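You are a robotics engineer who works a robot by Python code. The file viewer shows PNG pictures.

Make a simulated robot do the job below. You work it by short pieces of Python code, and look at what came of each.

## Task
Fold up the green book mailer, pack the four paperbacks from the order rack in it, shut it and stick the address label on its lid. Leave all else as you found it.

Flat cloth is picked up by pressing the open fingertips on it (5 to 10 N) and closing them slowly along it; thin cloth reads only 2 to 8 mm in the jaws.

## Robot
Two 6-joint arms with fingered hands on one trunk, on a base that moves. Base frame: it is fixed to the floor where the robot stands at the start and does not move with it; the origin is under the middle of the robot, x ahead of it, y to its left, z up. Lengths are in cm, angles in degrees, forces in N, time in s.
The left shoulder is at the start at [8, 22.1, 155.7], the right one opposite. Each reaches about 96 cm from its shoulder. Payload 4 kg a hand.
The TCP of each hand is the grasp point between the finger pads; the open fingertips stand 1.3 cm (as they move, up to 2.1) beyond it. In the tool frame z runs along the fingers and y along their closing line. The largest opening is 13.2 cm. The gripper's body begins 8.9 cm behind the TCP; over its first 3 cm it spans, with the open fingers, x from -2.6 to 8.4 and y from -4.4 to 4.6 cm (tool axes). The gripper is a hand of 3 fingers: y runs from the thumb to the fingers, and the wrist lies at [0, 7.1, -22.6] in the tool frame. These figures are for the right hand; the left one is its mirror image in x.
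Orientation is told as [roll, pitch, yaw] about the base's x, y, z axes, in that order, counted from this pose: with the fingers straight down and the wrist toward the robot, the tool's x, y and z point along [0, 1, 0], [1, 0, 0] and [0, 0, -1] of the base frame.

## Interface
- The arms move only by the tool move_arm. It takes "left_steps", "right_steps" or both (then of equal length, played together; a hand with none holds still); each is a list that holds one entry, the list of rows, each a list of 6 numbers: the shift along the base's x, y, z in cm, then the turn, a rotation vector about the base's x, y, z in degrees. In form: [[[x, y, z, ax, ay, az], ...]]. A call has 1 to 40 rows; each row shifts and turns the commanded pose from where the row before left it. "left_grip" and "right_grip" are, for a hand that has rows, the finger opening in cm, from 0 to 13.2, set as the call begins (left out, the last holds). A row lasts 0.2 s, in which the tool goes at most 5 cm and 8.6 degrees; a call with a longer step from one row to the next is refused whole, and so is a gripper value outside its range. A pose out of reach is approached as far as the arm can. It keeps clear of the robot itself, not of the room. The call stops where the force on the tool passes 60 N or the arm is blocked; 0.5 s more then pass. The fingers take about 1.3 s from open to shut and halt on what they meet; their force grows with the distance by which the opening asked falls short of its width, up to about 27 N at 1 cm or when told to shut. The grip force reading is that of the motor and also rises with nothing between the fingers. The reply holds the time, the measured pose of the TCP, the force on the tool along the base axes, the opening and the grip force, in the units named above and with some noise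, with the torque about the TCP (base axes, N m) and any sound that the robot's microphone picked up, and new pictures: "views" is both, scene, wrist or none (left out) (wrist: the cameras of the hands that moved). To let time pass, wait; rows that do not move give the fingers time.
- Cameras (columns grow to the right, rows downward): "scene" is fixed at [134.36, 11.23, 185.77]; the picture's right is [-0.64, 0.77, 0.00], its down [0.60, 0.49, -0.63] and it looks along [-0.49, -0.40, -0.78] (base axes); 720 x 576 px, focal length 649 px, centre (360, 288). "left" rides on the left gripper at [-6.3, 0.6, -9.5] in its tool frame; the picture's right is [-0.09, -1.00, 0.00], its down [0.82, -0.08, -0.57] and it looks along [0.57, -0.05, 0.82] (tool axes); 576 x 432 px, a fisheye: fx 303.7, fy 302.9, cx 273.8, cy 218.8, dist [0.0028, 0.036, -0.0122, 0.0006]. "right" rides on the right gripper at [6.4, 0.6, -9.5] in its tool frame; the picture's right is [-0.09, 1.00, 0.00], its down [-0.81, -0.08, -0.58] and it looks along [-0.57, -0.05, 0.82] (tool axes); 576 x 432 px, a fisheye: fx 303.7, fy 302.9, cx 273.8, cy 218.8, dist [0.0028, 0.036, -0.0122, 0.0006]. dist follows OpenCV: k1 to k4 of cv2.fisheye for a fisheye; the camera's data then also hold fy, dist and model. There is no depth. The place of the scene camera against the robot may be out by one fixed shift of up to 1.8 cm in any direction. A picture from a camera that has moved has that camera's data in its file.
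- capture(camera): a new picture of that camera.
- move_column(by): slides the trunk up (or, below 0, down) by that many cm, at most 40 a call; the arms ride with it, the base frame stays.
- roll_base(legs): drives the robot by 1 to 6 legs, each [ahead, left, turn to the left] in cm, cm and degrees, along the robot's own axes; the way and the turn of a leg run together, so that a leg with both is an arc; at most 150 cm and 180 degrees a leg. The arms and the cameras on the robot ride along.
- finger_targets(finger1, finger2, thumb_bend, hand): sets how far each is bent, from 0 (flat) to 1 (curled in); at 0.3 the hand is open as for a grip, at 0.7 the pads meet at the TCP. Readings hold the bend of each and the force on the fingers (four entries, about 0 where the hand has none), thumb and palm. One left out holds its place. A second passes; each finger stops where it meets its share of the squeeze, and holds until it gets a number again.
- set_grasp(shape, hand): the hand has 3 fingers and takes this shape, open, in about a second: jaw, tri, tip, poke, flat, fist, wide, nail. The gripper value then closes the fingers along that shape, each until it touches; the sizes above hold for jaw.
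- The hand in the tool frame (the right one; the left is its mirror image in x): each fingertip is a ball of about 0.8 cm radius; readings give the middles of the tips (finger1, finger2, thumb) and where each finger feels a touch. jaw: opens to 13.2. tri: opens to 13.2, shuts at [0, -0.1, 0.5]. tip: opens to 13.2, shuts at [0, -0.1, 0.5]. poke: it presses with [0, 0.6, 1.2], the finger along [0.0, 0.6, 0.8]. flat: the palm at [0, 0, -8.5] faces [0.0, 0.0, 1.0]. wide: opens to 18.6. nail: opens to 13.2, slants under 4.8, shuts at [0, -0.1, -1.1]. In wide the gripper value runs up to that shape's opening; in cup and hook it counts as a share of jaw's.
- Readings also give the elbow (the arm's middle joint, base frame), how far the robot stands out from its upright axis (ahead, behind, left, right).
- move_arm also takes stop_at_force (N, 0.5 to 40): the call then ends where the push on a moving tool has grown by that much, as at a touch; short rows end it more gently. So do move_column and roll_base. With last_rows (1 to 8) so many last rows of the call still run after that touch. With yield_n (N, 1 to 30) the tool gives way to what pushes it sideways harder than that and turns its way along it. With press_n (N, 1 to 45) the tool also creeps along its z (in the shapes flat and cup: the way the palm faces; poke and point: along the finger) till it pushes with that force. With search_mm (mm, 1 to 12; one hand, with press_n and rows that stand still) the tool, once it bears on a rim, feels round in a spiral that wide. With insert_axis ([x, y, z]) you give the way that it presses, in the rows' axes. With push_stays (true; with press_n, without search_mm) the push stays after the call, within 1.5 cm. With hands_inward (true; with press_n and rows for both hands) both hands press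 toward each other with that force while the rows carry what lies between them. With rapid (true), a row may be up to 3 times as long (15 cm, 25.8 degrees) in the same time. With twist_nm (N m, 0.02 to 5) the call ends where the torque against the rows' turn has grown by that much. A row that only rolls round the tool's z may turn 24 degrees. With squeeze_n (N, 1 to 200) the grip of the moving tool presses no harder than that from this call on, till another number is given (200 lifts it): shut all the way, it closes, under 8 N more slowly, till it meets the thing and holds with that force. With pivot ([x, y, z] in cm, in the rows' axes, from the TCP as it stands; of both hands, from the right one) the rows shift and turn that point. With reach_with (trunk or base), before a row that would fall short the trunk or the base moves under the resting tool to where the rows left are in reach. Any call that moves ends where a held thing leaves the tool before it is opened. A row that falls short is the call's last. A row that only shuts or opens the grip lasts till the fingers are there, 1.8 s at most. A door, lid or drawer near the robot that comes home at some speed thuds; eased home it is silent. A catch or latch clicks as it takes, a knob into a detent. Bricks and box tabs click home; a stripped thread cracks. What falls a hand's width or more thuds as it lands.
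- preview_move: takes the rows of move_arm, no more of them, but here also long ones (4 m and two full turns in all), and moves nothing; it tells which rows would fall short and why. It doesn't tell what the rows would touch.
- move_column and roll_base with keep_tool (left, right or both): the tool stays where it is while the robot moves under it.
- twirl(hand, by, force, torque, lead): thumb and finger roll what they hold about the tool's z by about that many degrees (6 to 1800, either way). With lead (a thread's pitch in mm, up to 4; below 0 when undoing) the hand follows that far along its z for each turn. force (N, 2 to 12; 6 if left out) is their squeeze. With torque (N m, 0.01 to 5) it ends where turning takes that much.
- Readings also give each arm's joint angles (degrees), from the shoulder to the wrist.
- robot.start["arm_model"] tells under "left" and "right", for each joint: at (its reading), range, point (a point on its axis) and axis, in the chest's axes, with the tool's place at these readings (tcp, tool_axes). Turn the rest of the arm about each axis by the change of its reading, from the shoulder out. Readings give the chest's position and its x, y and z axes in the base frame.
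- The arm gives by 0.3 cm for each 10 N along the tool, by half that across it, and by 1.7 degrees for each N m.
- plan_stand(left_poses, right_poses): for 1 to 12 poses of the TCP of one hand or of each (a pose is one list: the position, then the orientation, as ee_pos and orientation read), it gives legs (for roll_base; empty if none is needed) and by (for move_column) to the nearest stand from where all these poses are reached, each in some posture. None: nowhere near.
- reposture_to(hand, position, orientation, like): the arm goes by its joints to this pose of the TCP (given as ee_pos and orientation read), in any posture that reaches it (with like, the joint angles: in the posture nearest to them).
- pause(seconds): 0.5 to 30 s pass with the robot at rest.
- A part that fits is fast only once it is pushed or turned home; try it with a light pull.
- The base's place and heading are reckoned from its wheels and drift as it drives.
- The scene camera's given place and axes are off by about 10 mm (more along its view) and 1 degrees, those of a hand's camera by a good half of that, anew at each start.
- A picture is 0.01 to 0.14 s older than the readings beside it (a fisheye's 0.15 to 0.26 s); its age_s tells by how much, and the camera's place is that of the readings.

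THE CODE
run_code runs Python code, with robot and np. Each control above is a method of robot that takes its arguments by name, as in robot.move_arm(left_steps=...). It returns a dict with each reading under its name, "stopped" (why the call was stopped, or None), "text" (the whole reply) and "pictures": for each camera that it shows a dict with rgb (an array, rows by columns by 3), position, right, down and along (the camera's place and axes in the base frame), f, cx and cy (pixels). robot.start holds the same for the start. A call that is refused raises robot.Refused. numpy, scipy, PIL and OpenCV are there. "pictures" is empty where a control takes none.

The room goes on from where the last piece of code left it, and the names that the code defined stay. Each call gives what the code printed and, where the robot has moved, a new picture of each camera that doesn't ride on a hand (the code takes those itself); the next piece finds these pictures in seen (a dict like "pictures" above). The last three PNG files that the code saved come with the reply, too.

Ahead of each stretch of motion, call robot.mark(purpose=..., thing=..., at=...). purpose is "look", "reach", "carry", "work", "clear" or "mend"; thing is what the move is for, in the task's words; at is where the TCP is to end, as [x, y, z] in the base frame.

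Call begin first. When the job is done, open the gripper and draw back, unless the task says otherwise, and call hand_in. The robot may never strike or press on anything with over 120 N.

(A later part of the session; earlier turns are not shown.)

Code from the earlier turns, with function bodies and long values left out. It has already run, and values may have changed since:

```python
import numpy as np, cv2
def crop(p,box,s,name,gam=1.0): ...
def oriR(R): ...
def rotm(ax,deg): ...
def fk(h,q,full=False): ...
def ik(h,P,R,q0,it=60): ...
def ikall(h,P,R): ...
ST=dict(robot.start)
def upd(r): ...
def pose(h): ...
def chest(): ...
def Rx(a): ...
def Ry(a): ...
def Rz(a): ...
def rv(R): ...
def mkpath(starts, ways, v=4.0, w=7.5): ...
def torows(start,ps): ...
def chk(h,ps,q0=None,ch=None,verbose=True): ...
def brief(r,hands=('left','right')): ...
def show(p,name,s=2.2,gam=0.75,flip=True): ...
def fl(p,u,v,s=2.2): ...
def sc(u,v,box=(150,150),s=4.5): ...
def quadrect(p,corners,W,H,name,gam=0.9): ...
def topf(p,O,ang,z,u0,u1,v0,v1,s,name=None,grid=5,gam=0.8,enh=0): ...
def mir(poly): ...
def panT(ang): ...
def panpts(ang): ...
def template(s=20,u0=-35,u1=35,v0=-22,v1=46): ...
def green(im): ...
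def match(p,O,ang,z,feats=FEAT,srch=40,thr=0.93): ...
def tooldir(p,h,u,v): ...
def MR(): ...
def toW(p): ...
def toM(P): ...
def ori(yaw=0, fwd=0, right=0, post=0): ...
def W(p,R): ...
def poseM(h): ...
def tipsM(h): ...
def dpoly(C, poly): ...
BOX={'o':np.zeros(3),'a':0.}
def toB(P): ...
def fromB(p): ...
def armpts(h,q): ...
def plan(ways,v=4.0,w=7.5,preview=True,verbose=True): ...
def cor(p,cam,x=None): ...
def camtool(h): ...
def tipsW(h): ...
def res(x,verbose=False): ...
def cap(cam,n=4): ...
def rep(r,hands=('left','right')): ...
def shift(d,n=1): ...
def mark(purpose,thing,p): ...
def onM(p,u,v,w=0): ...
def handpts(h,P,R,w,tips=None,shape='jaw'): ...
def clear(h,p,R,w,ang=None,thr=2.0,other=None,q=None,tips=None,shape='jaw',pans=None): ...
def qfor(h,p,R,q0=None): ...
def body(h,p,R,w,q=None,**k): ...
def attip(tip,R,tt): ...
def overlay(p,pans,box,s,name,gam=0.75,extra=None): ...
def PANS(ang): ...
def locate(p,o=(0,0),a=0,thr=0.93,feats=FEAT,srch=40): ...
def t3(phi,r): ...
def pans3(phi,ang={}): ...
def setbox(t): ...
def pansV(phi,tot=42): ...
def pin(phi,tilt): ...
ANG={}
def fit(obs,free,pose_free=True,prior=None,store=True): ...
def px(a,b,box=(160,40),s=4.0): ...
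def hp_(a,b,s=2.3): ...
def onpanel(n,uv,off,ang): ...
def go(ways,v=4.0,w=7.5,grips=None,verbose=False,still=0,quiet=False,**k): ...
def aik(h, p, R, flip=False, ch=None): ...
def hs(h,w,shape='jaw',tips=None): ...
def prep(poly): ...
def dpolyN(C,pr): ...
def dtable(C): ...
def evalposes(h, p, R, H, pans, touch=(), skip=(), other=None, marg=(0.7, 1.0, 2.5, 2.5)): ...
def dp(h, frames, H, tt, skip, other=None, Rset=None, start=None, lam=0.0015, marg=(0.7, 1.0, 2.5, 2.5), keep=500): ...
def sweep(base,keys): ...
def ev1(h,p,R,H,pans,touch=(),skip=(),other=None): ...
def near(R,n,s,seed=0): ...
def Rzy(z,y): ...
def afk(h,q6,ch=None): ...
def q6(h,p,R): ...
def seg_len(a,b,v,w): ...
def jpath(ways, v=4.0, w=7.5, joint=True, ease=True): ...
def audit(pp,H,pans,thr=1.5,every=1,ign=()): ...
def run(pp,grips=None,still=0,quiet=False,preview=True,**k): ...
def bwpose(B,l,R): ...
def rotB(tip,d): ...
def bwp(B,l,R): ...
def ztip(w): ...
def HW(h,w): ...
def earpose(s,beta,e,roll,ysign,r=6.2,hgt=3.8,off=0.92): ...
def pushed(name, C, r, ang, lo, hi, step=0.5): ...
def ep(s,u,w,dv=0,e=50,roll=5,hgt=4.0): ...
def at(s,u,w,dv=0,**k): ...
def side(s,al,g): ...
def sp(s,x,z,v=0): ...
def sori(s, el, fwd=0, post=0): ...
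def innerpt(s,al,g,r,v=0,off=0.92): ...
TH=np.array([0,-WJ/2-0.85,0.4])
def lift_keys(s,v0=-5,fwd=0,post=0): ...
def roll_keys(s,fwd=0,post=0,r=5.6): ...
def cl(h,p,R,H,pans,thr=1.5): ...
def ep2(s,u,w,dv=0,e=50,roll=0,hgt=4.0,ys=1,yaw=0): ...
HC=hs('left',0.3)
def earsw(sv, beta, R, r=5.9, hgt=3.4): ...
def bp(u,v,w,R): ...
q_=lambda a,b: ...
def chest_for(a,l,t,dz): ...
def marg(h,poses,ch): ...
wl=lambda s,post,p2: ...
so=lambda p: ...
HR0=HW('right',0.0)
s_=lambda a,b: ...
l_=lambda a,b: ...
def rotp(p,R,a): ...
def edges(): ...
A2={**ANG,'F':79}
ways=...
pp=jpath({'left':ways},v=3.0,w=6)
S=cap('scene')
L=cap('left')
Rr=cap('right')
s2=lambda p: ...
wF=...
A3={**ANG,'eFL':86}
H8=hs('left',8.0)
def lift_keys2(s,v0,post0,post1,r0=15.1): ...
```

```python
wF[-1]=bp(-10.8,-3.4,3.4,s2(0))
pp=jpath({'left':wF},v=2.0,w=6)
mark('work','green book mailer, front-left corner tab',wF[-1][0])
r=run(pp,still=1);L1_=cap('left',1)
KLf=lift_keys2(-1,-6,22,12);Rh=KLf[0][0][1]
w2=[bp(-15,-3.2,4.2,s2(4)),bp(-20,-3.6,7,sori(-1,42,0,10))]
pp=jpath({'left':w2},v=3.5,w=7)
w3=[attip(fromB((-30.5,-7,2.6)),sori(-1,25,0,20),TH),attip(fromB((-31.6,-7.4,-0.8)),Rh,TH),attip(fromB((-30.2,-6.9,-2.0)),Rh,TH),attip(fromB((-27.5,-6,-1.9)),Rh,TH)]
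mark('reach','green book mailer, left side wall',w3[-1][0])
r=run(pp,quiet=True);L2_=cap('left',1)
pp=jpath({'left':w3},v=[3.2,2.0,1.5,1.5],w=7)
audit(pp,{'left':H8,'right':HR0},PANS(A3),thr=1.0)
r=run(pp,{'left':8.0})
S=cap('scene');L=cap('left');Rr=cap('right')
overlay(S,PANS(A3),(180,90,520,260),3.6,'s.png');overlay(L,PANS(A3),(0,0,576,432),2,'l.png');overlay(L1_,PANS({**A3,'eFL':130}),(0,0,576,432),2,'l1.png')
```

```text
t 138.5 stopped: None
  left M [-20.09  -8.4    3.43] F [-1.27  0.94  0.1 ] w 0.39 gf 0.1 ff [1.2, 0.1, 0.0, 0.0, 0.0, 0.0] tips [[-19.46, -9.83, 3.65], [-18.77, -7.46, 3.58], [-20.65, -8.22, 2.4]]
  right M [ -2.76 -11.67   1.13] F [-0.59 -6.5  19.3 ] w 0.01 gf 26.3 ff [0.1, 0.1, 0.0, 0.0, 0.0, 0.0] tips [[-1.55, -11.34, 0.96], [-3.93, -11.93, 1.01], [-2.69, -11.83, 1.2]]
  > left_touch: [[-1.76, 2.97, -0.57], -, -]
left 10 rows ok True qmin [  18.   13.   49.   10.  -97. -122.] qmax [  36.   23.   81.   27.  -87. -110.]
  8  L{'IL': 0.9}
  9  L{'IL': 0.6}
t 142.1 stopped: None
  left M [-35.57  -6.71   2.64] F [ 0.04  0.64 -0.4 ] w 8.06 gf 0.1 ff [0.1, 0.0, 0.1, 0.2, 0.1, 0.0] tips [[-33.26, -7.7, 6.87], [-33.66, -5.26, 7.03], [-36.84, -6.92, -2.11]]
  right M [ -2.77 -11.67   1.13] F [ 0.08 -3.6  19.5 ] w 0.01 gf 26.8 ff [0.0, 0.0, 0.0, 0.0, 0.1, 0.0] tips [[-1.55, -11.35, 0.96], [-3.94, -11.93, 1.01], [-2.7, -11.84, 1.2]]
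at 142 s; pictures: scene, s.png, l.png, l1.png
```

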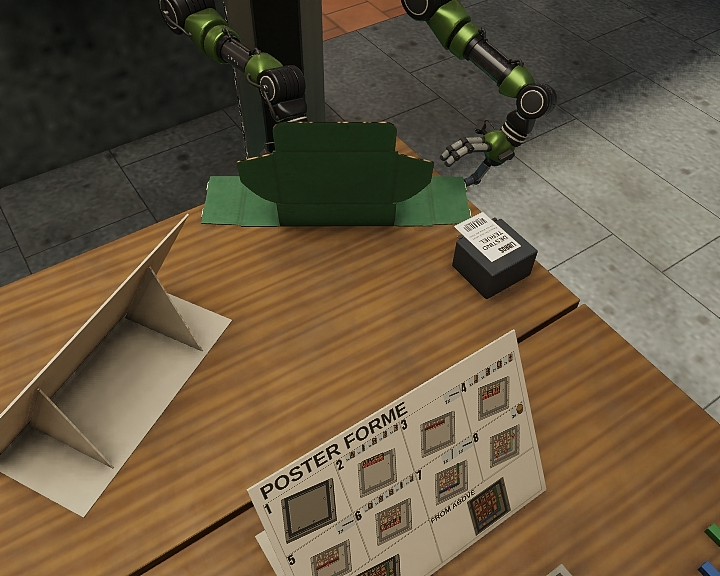

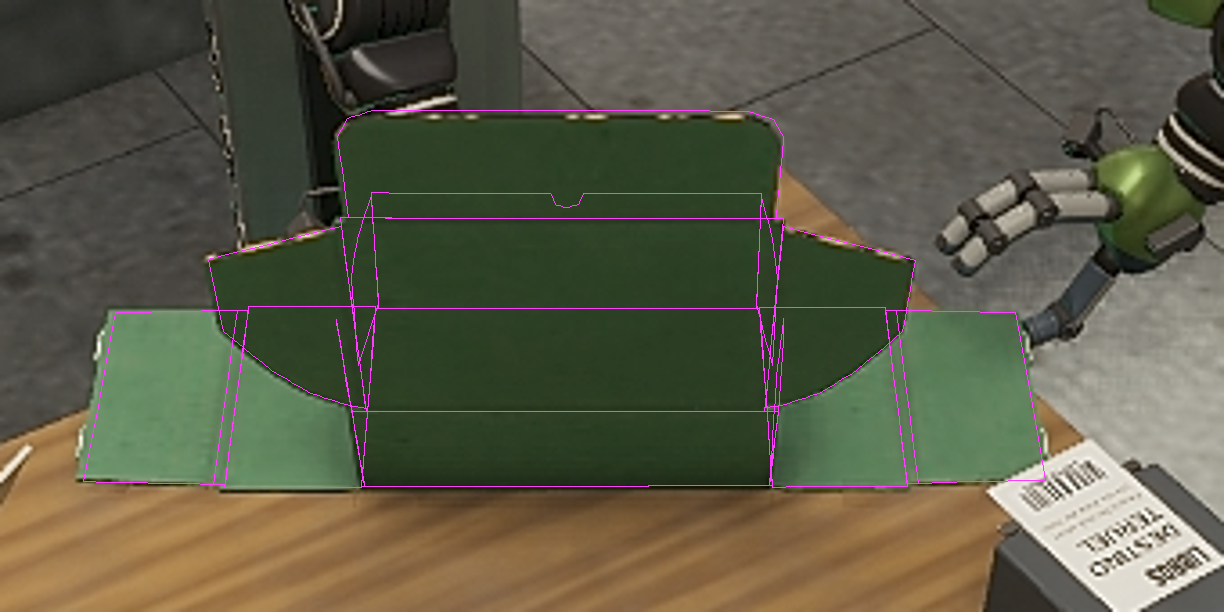

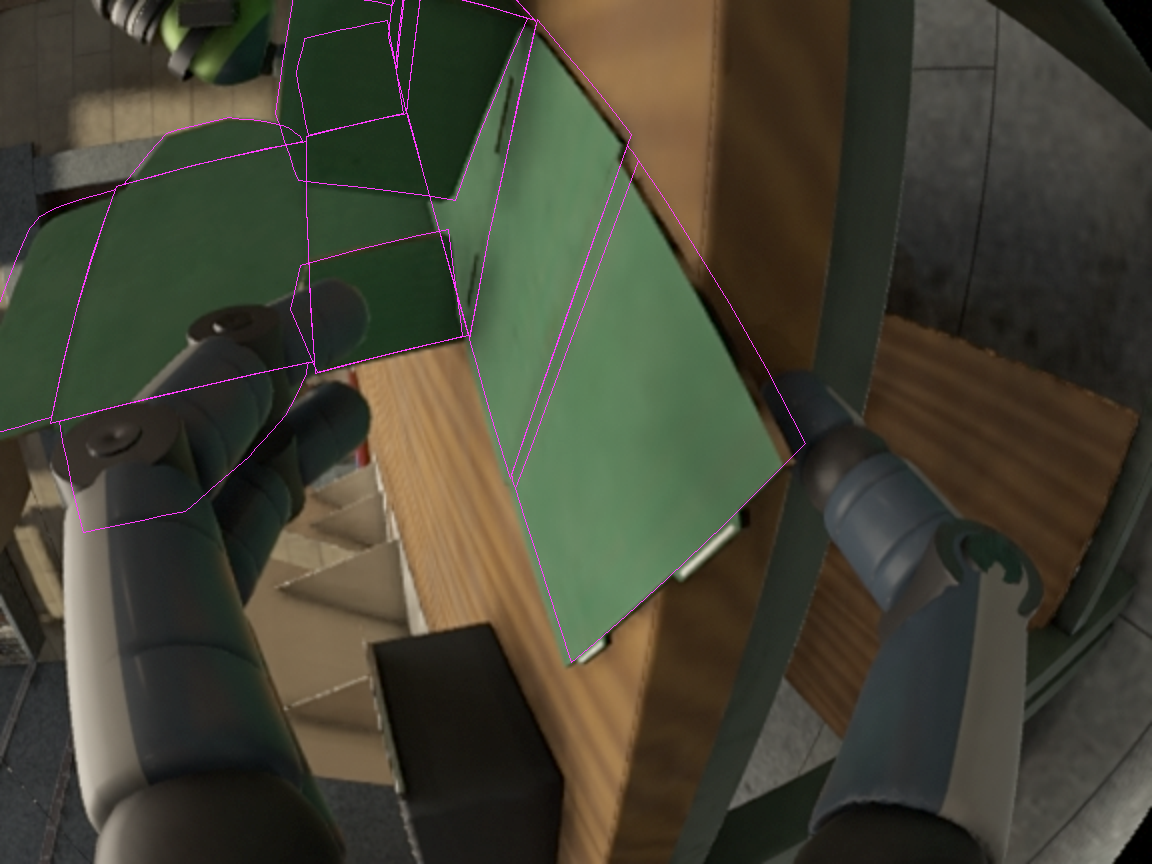

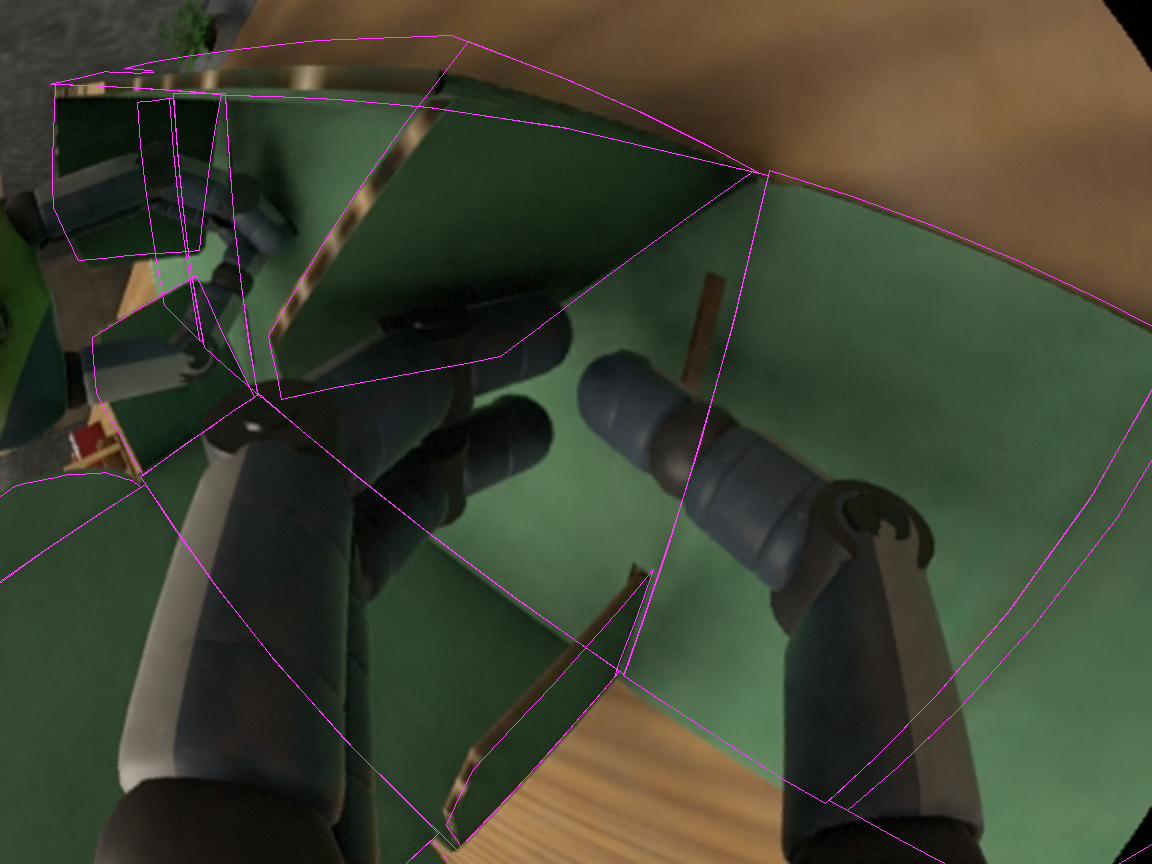

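```python
s_=lambda a,b:px(a,b,(180,90),3.6);ANG['eFL']=86
fit([(S,'IR',(28.8,-7.55),s_(109,310)),(S,'IR',(28.8,7.55),s_(77,480)),(S,'base',(12.3,8.1),s_(360,488)),(S,'base',(-12.3,8.1),s_(772,487)),
 (L,'IL',(-28.8,-7.55),l_(783,468)),(L,'IL',(-28.8,7.55),l_(570,665)),(L,'SL',(-20.4,-8.1),l_(624,145)),(L,'base',(-12.2,8.1),l_(468,338)),(L,'eFL',(-19.7,-8.3),l_(455,197)),(L,'eBL',(-19.7,8.3),l_(441,231)),(L,'B',(-12.1,16),l_(316,372))],['B','eFL','eBL'])
KLf=lift_keys2(-1,-5.9,22,12)
ways=[k[0] for k in KLf[1:]]
pp=jpath({'left':ways},v=[1.6,2.4,2.6,2.6,2.2,2.2],w=6)
audit(pp,{'left':H8,'right':HR0},PANS({**ANG,**side(-1,90,90)}),thr=0.5,ign=('SL','PL','IL'))
mark('work','green book mailer, left side wall',ways[-1][0])
r=run(pp,still=1)
A4={**ANG,**side(-1,91,91)}
S=cap('scene');L=cap('left');Rr=cap('right')
overlay(S,PANS(A4),(180,90,520,260),3.6,'s.png');overlay(L,PANS(A4),(0,0,576,432),2,'l.png');overlay(Rr,PANS(A4),(0,0,576,432),2,'r.png')
```

```text
box [ -8.68  -7.84 -15.39] {'B': (76.1, 1.1), 'eFL': (89.6, 2.2), 'eBL': (86.1, 1.8)} res [2.  1.2 0.7 0.9 1.7 1.3 0.5 0.2 1.  0.5 1. ]
left 13 rows ok True qmin [  18.   16.   52.   27. -104. -118.] qmax [  31.   20.   77.   46.  -89. -107.]
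  11  L{'eFL': 0.2}
  12  L{'eFL': 0.2}
t 145.3 stopped: None
  left M [-22.19  -5.08  10.42] F [-6.69  1.55  3.7 ] w 8.23 gf 0.1 ff [0.0, 0.0, 0.1, 0.0, 7.1, 0.0] tips [[-21.63, -6.4, 15.12], [-21.64, -3.93, 15.26], [-21.83, -5.08, 5.18]]
  right M [ -2.76 -11.67   1.13] F [ 1.17 -4.3  19.2 ] w 0.01 gf 26.9 ff [0.1, 0.1, 0.0, 0.1, 0.1, 0.1] tips [[-1.55, -11.34, 0.96], [-3.93, -11.93, 1.0], [-2.69, -11.83, 1.19]]
  > left_touch: [-, -, [-0.53, -5.65, 1.34]]
at 145 s; pictures: scene, s.png, l.png, r.png
```

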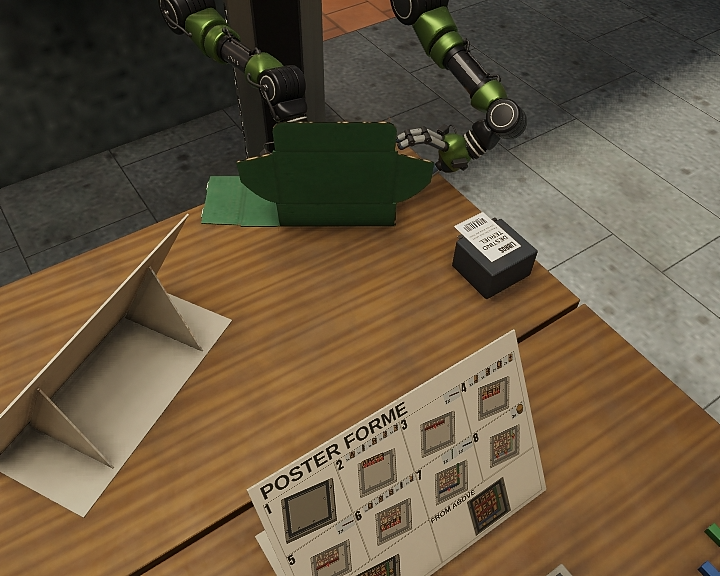

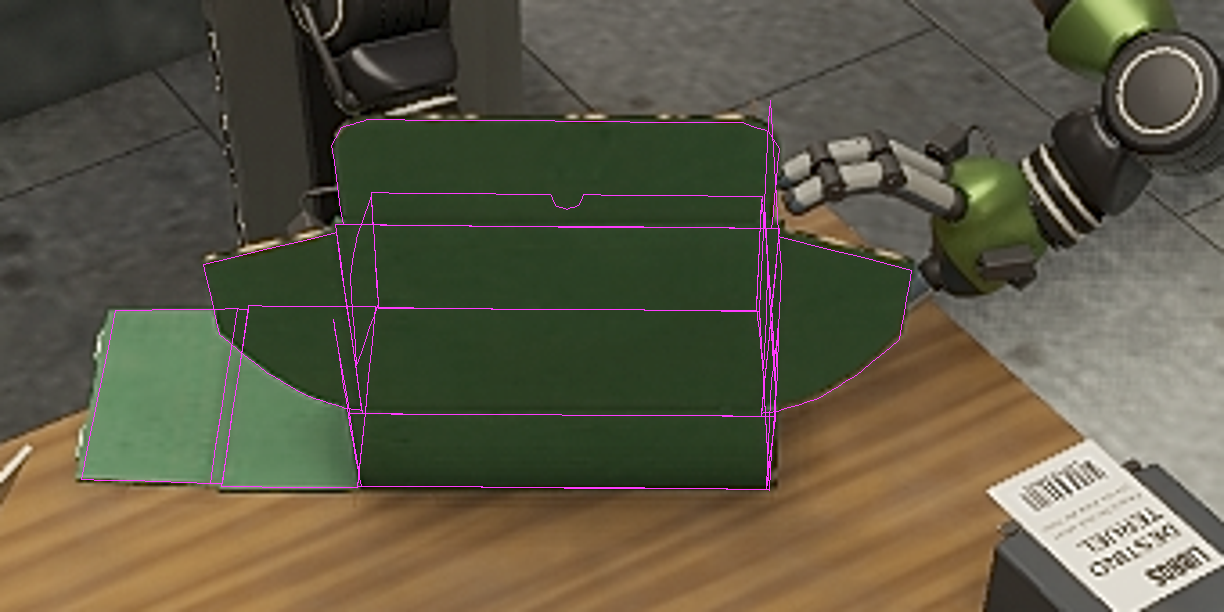

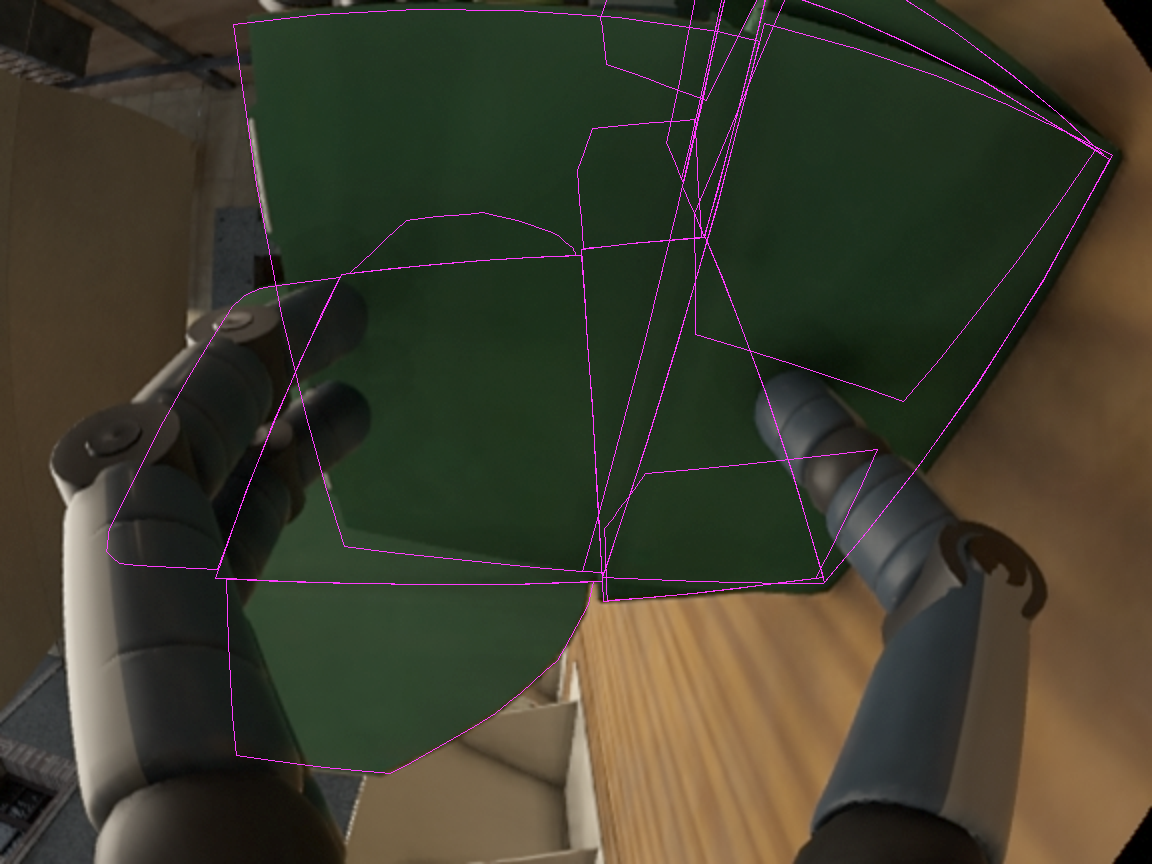

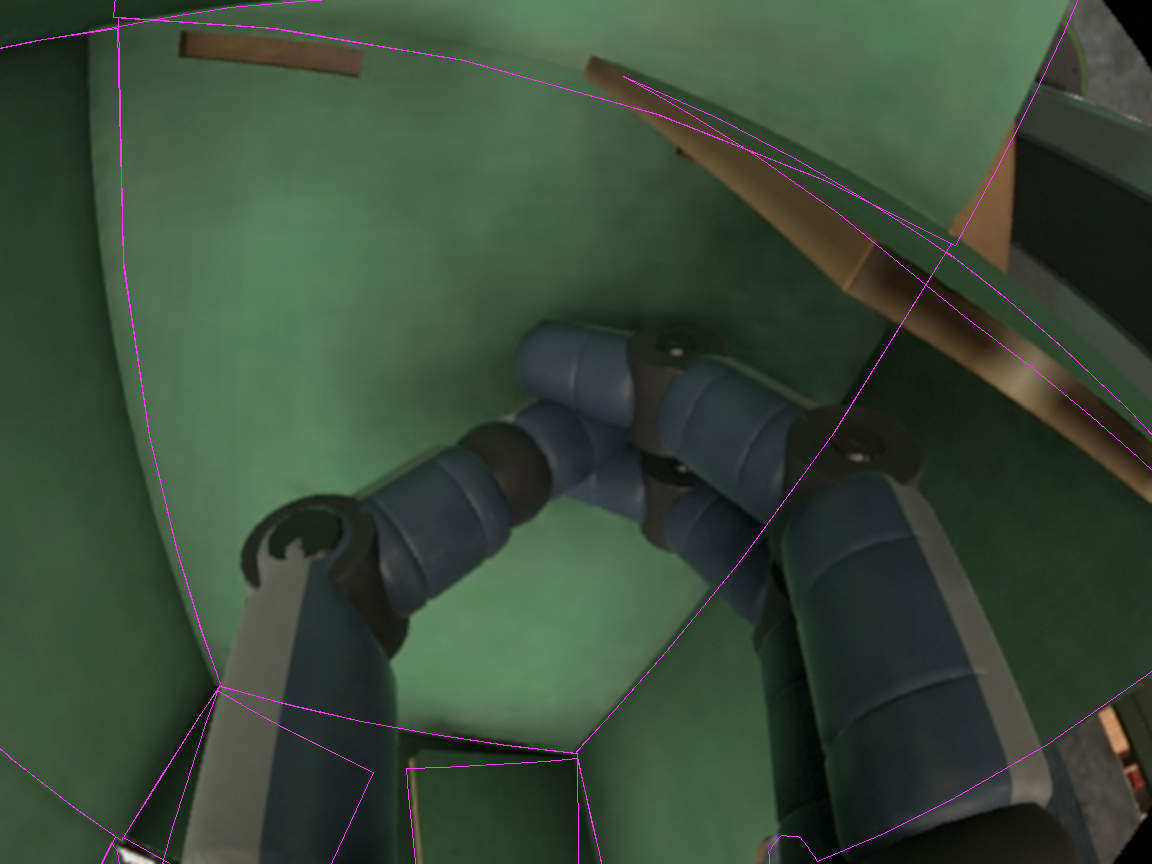

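```python
BOX['o'][:2]=(-8.82,-7.88);BOX['a']=-14.95
RK=roll_keys(-1,0,8,r=5.7)
ways=[k[0] for k in RK[:4]]
pp=jpath({'left':ways},v=1.5,w=6)
audit(pp,{'left':H8,'right':HR0},PANS({**ANG,**side(-1,90,90)}),thr=0.5,ign=('PL','IL'))
mark('work','green book mailer, left roll-over',ways[-1][0])
r=run(pp,still=1)
A4={**ANG,**side(-1,90,180)}
S=cap('scene');L=cap('left');Rr=cap('right')
overlay(S,PANS(A4),(180,90,520,260),3.6,'s.png');overlay(L,PANS(A4),(0,0,576,432),2,'l.png');overlay(Rr,PANS(A4),(0,0,576,432),2,'r.png')
```

```text
left 10 rows ok True qmin [  -1.    9.   56.    2.  -98. -115.] qmax [ 17.  20.  87.  43. -95. -95.]
  0  L{'eFL': 0.4, 'SL': 0.1}
  1  L{'eFL': 0.3, 'SL': 0.1}
  2  L{'eFL': 0.3, 'SL': 0.2}
  3  L{'eFL': 0.3, 'SL': 0.2}
  4  L{'eFL': 0.3, 'SL': 0.2}
  5  L{'eFL': 0.3, 'SL': 0.1}
  6  L{'eFL': 0.3, 'SL': 0.2}
  7  L{'eFL': 0.3, 'SL': 0.1}
  8  L{'eFL': 0.2, 'SL': 0.1}
  9  L{'eFL': 0.3, 'SL': 0.1}
t 147.7 stopped: None
  left M [-18.91  -6.55   6.86] F [-7.54  2.42  9.8 ] w 6.92 gf 0.4 ff [2.3, 3.7, 0.0, 0.0, 5.5, 0.1] tips [[-15.47, -8.11, 9.32], [-15.25, -5.79, 9.4], [-21.88, -6.25, 3.65]]
  right M [ -2.75 -11.67   1.13] F [ 1.85 -3.35 19.2 ] w 0.01 gf 27.1 ff [0.0, 0.0, 0.1, 0.1, 0.1, 0.1] tips [[-1.53, -11.35, 0.96], [-3.91, -11.93, 1.0], [-2.68, -11.84, 1.19]]
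  > left_touch: [[-1.28, 3.93, 0.93], [1.04, 4.09, 1.13], [-0.14, -3.93, 0.77]]
at 148 s; pictures: scene, s.png, l.png, r.png
```

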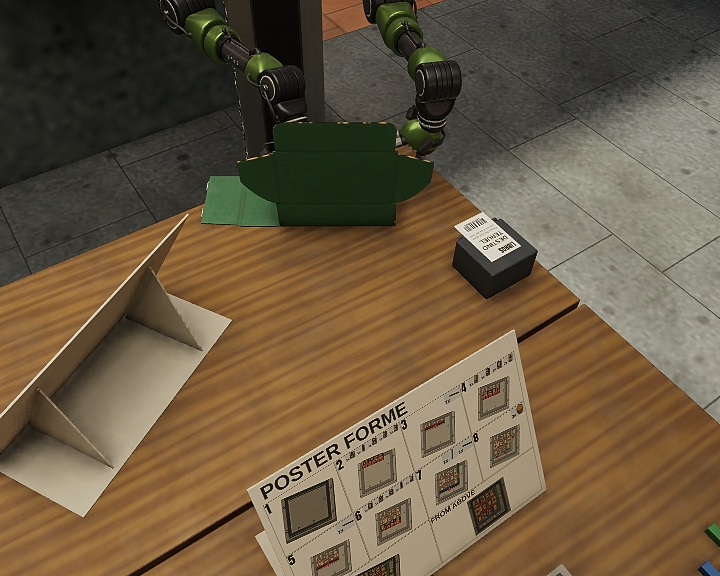

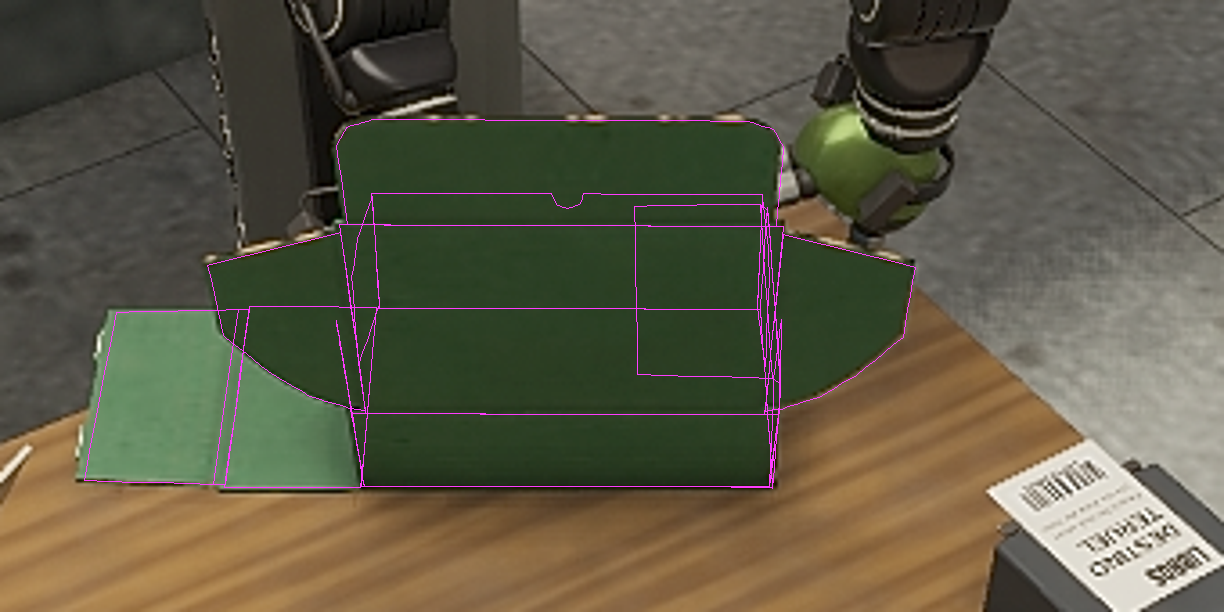

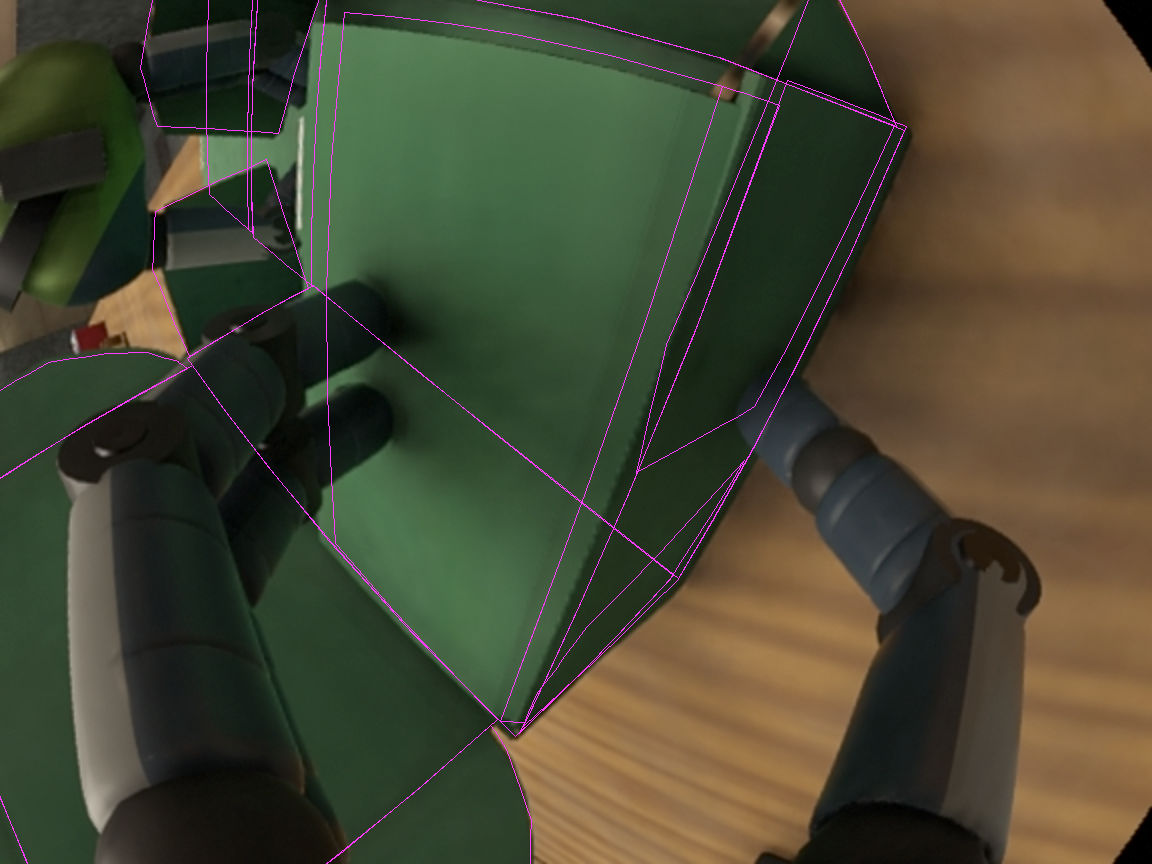

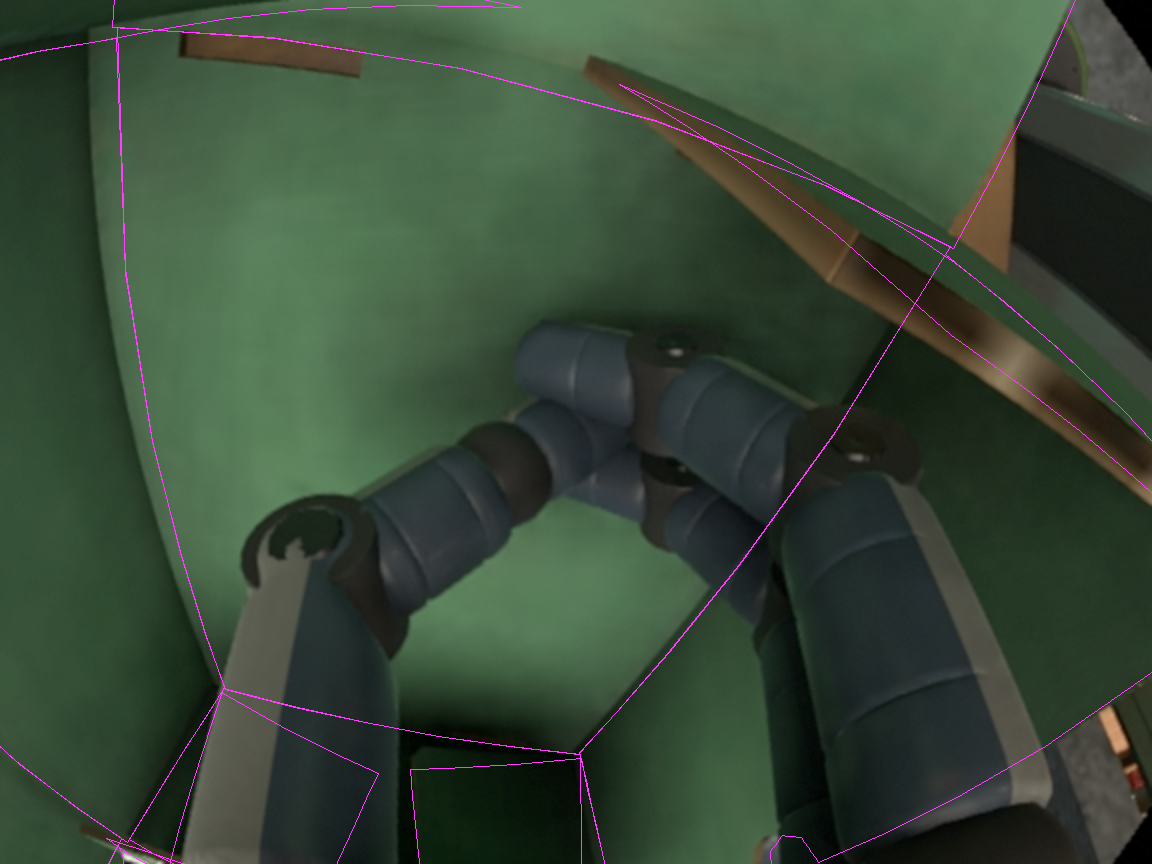

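```python
def pinch_key(s,g,r,el,post,v=-1):
    f=toB(innerpt(s,90,g,r,v));xf=12.3-s*f[0];sep=(xf+1.0)/np.sin(np.radians(el));w=sep-1.65
    return attip(fromB(f),sori(s,el,0,post),(0,w/2+0.8,0.5)),w
for g,r_,el in ((197,5.7,55),(212,5.6,65),(230,5.4,75),(247,5.2,83),(270,5,88)):
    k,w=pinch_key(-1,g,r_,el,3);q,ok,d,_=cl('left',*k,hs('left',round(w,1)),PANS({**ANG,**side(-1,90,g)}),1.0);print(g,toB(k[0]).round(1),round(w,1),q,ok,d)
k0,w0=pinch_key(-1,197,5.7,55,5);k1,w1_=pinch_key(-1,214,5.6,66,3)
pp=jpath({'left':[k0,k1]},v=1.4,w=6)
audit(pp,{'left':hs('left',6.0),'right':HR0},PANS(ANG),thr=0.0,ign=('SL','PL','IL'))
r=run(pp,{'left':round(w1_,1)},squeeze_n=9)
print(ST['left_fingertips'],[toB(t).round(1) for t in tipsM('left')])
A4={**ANG,**side(-1,90,214)}
L=cap('left');overlay(L,PANS(A4),(0,0,576,432),2,'l.png')
```

```text
197 [-9.9 -1.2  5.6] 7.2 [ -5.  11.  85.  -5. -95. -97.] True {'eFL': 0.3, 'SL': 0.1, 'IL': -0.0}
212 [-10.1  -1.2   5.1] 5.9 [-10.  10.  87. -15. -96. -94.] True {'eFL': 0.3, 'SL': 0.1, 'IL': -0.0}
230 [-10.5  -1.2   4.5] 4.4 [-15.  10.  86. -25. -97. -90.] True {'eFL': 0.3, 'SL': 0.1, 'IL': -0.0}
247 [-11.1  -1.1   4. ] 2.9 [-18.  11.  84. -33. -97. -87.] True {'eFL': 0.2, 'SL': 0.1, 'IL': -0.1}
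270 [-12.   -1.1   3.6] 1.0 [-19.  11.  82. -38. -97. -86.] True {'eFL': 0.3, 'SL': 0.1, 'IL': -0.0}
left 5 rows ok True qmin [-10.  10.  86. -16. -96. -96.] qmax [ -2.  10.  87.  -0. -96. -93.]
  0  L{'eFL': -0.4}
  1  L{'eFL': -0.2}
  2  L{'eFL': -0.0}
t 149.5 stopped: None
  left M [-18.66  -6.51   6.06] F [-7.68  0.01 34.5 ] w 6.7 gf 4.7 ff [15.9, 16.7, 0.0, 0.1, 1.3, 0.0] tips [[-14.66, -8.56, 7.93], [-14.17, -6.2, 7.89], [-21.87, -5.77, 3.88]]
  right M [ -2.74 -11.69   1.13] F [-0.08 -1.28 20.8 ] w 0.01 gf 27.2 ff [0.0, 0.1, 0.0, 0.0, 0.0, 0.1] tips [[-1.52, -11.36, 0.96], [-3.9, -11.94, 1.01], [-2.67, -11.85, 1.19]]
  > left_touch: [[-1.17, 4.75, 1.09], [1.1, 4.72, 1.08], [0.02, -3.25, 0.69]]
[[-1.14, 4.72, 0.28], [1.27, 4.68, 0.33], [0.02, -3.93, 0.46]] [array([-5.5, -2.2,  7.9]), array([-5.6,  0.2,  7.9]), array([-13.2,  -1.3,   3.9])]
at 149 s; pictures: scene, l.png
```

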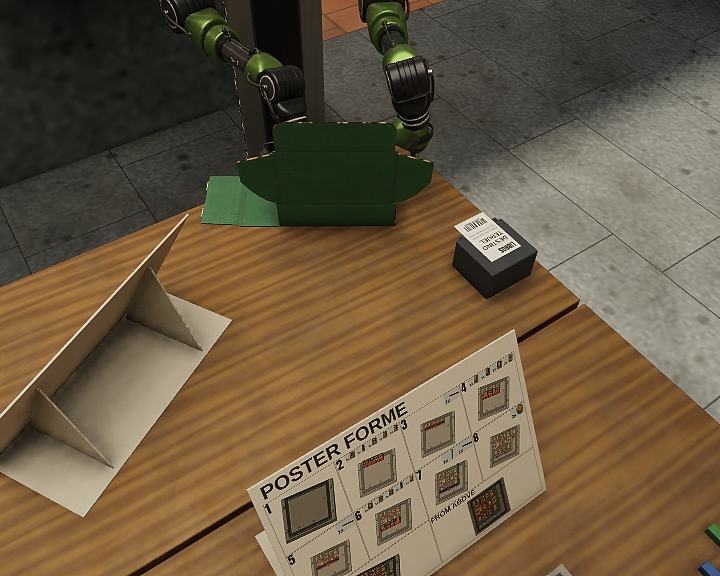

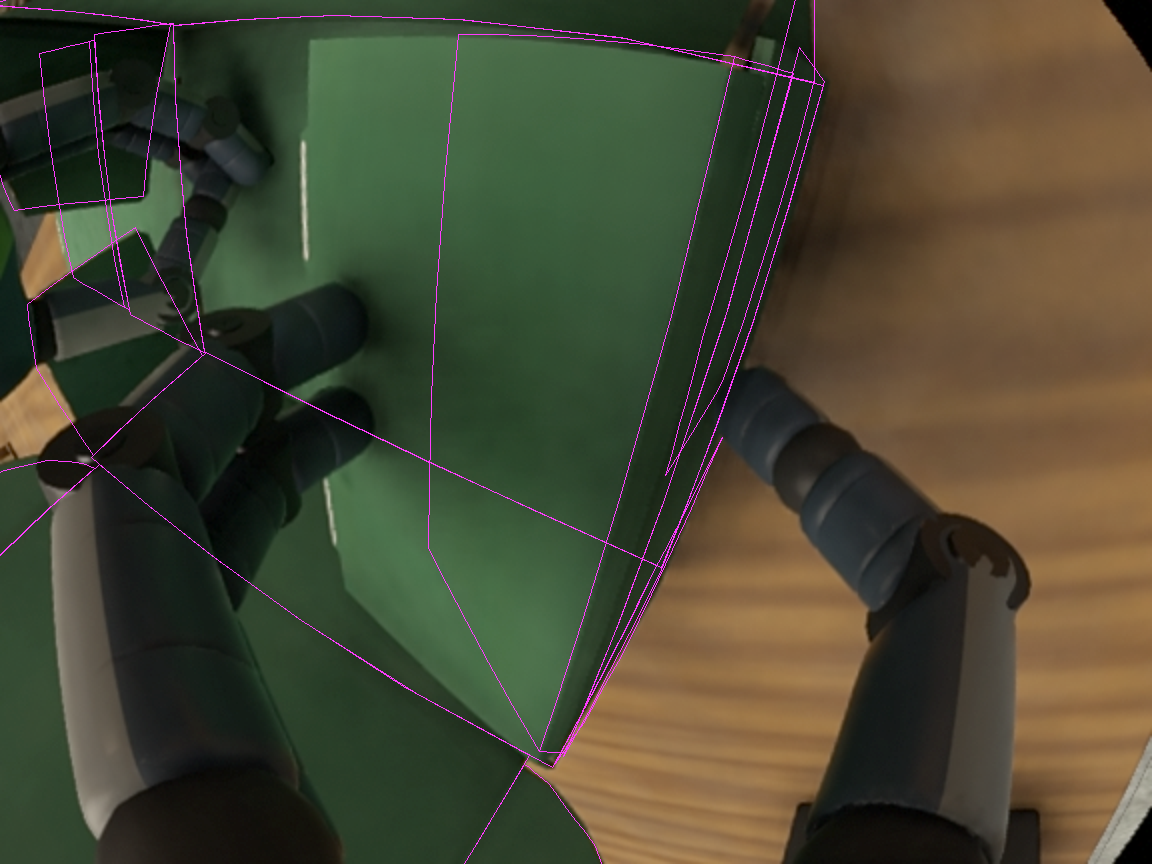

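```python
S=cap('scene');Rr=cap('right',6)
crop(S,(330,100,470,240),7,'s.png',0.7)
crop(Rr,(0,300,400,432),3.2,'r.png',0.5)
crop(L,(230,0,450,432),3,'l.png',0.55)
```

```text
at 149 s; pictures: s.png, r.png, l.png
```

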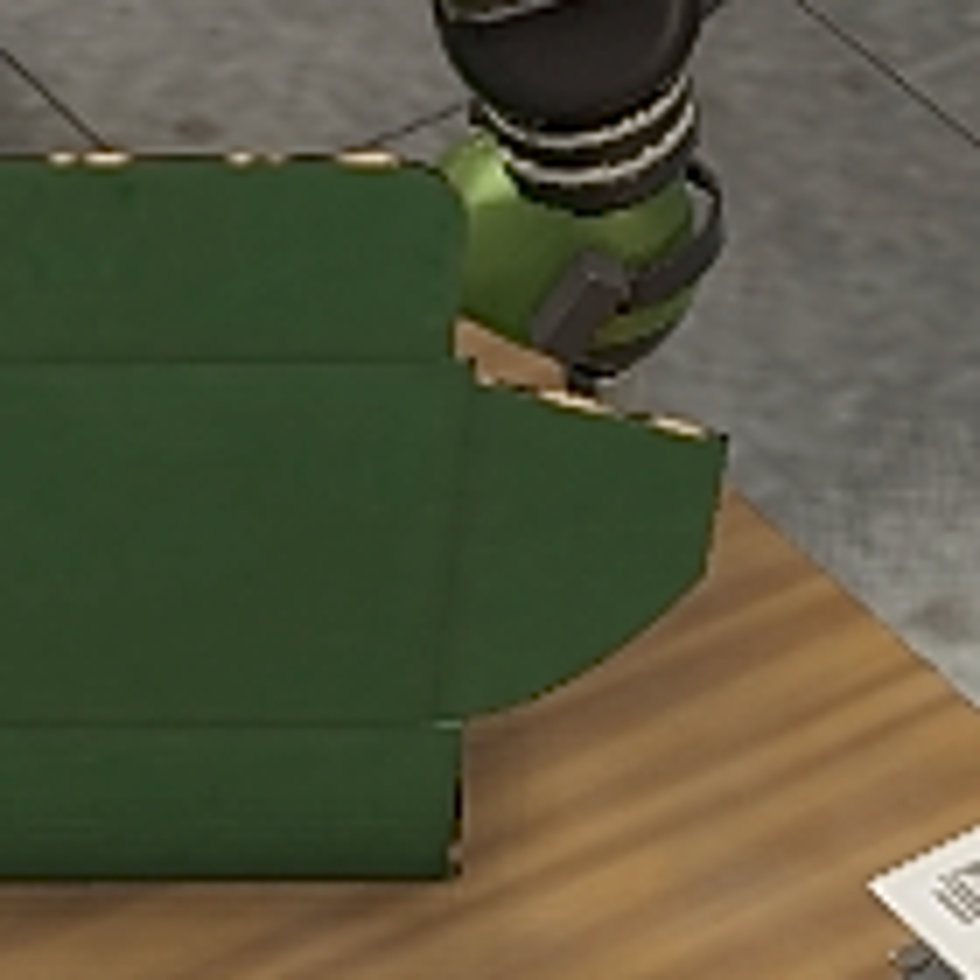

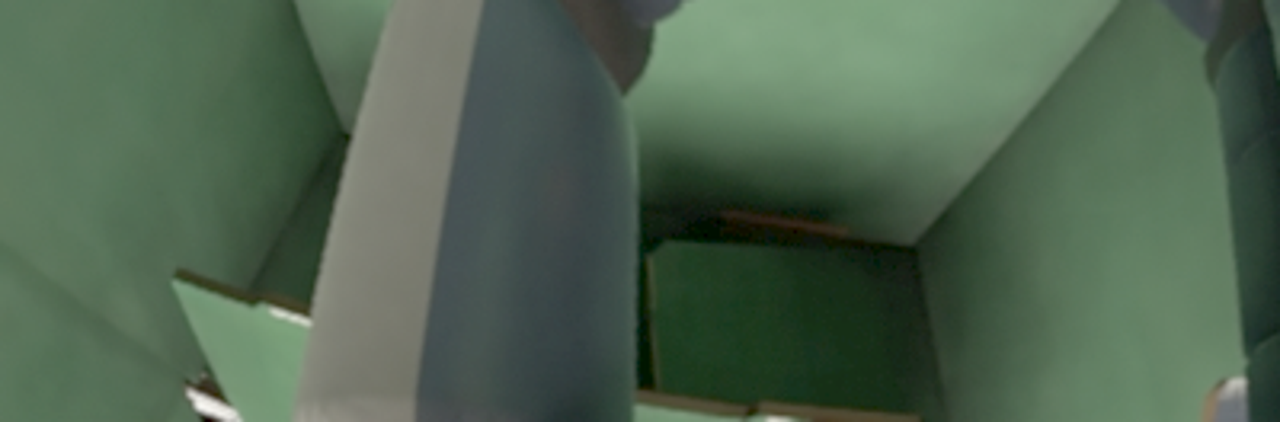

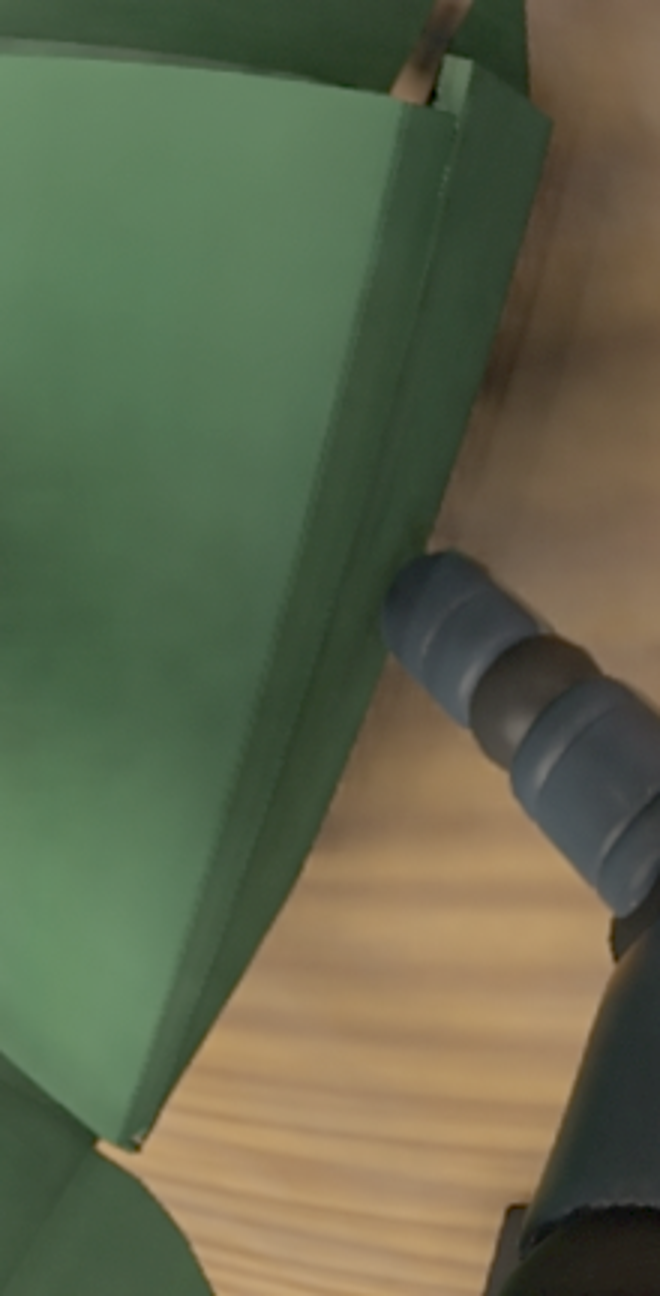

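```python
r_=lambda a,b:px(a,b,(0,300),3.2);lc=lambda a,b:px(a,b,(230,0),3)
ANG.update(side(-1,90,195));keep=(BOX['o'].copy(),BOX['a'])
fit([(Rr,'base',(-12.1,-8),r_(917,247)),(Rr,'base',(-12.1,8),r_(347,135)),(Rr,'eFL',(-19.7,-8.3),r_(650,241)),(Rr,'IL',(-28.8,7.55),r_(175,272)),(Rr,'IL',(-28.8,-7.55),r_(918,420)),
 (L,'base',(-12.4,-8.1),lc(552,122)),(L,'SL',(-20.4,-8.1),lc(468,60)),(L,'IL',(-21.1,-7.8),lc(402,103)),(L,'IL',(-28.8,-7.55),l_(310,40)),(L,'IL',(-28.8,7.55),l_(346,588)),(L,'base',(12.1,8),l_(203,352)),(L,'B',(12.1,16),l_(95,460)),
 (L,'eFR',(19.7,-8.3),l_(148,196)),(L,'eFR',(19.7,-14.4),l_(20,213)),(L,'eBR',(19.7,8.3),l_(140,230))],['SL','PL','IL','eFL','F','B','eFR','eBR'])
overlay(Rr,PANS(ANG),(0,300,400,432),3.2,'r.png',0.5);overlay(L,PANS(ANG),(0,0,576,432),2,'l.png',0.6)
for n in ('eFL','eBL','SL','PL','IL'): print(n,[tuple(toB(x).round(1)) for x in PANS(ANG)[n]] and np.array([toB(x) for x in PANS(ANG)[n]]).round(1).tolist())
```

```text
box [ -8.78  -7.78 -15.32] {'SL': (92.2, 1.0), 'PL': (38.0, 16.0), 'IL': (63.0, 16.3), 'eFL': (98.4, 3.7), 'F': (80.6, 1.2), 'B': (74.5, 1.4), 'eFR': (83.5, 3.3), 'eBR': (86.1, 3.5)} res [ 1.3  0.9  0.1  1.6 16.6  1.8  1.8  1.1  1.4  0.6  1.   0.6  0.4  0.6  0.4]
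eFL [[-12.1, -8.0, 0.3], [-11.0, -0.6, 1.5], [-11.0, -1.6, 7.5], [-11.4, -4.3, 8.3], [-12.1, -9.3, 7.7]]
eBL [[-12.1, 8.1, 0.3], [-12.6, 0.8, 2.3], [-12.6, 2.4, 8.2], [-12.4, 5.1, 8.7], [-12.1, 10.1, 7.6]]
SL [[-12.3, -8.1, 0.0], [-12.0, -8.1, 8.1], [-12.0, 8.1, 8.1], [-12.3, 8.1, 0.0]]
PL [[-12.0, -7.8, 8.1], [-11.5, -7.8, 8.6], [-11.5, 7.8, 8.6], [-12.0, 7.8, 8.1]]
IL [[-11.5, -7.8, 8.6], [-4.0, -7.6, 6.9], [-4.0, 7.6, 6.9], [-11.5, 7.8, 8.6]]
at 149 s; pictures: r.png, l.png
```

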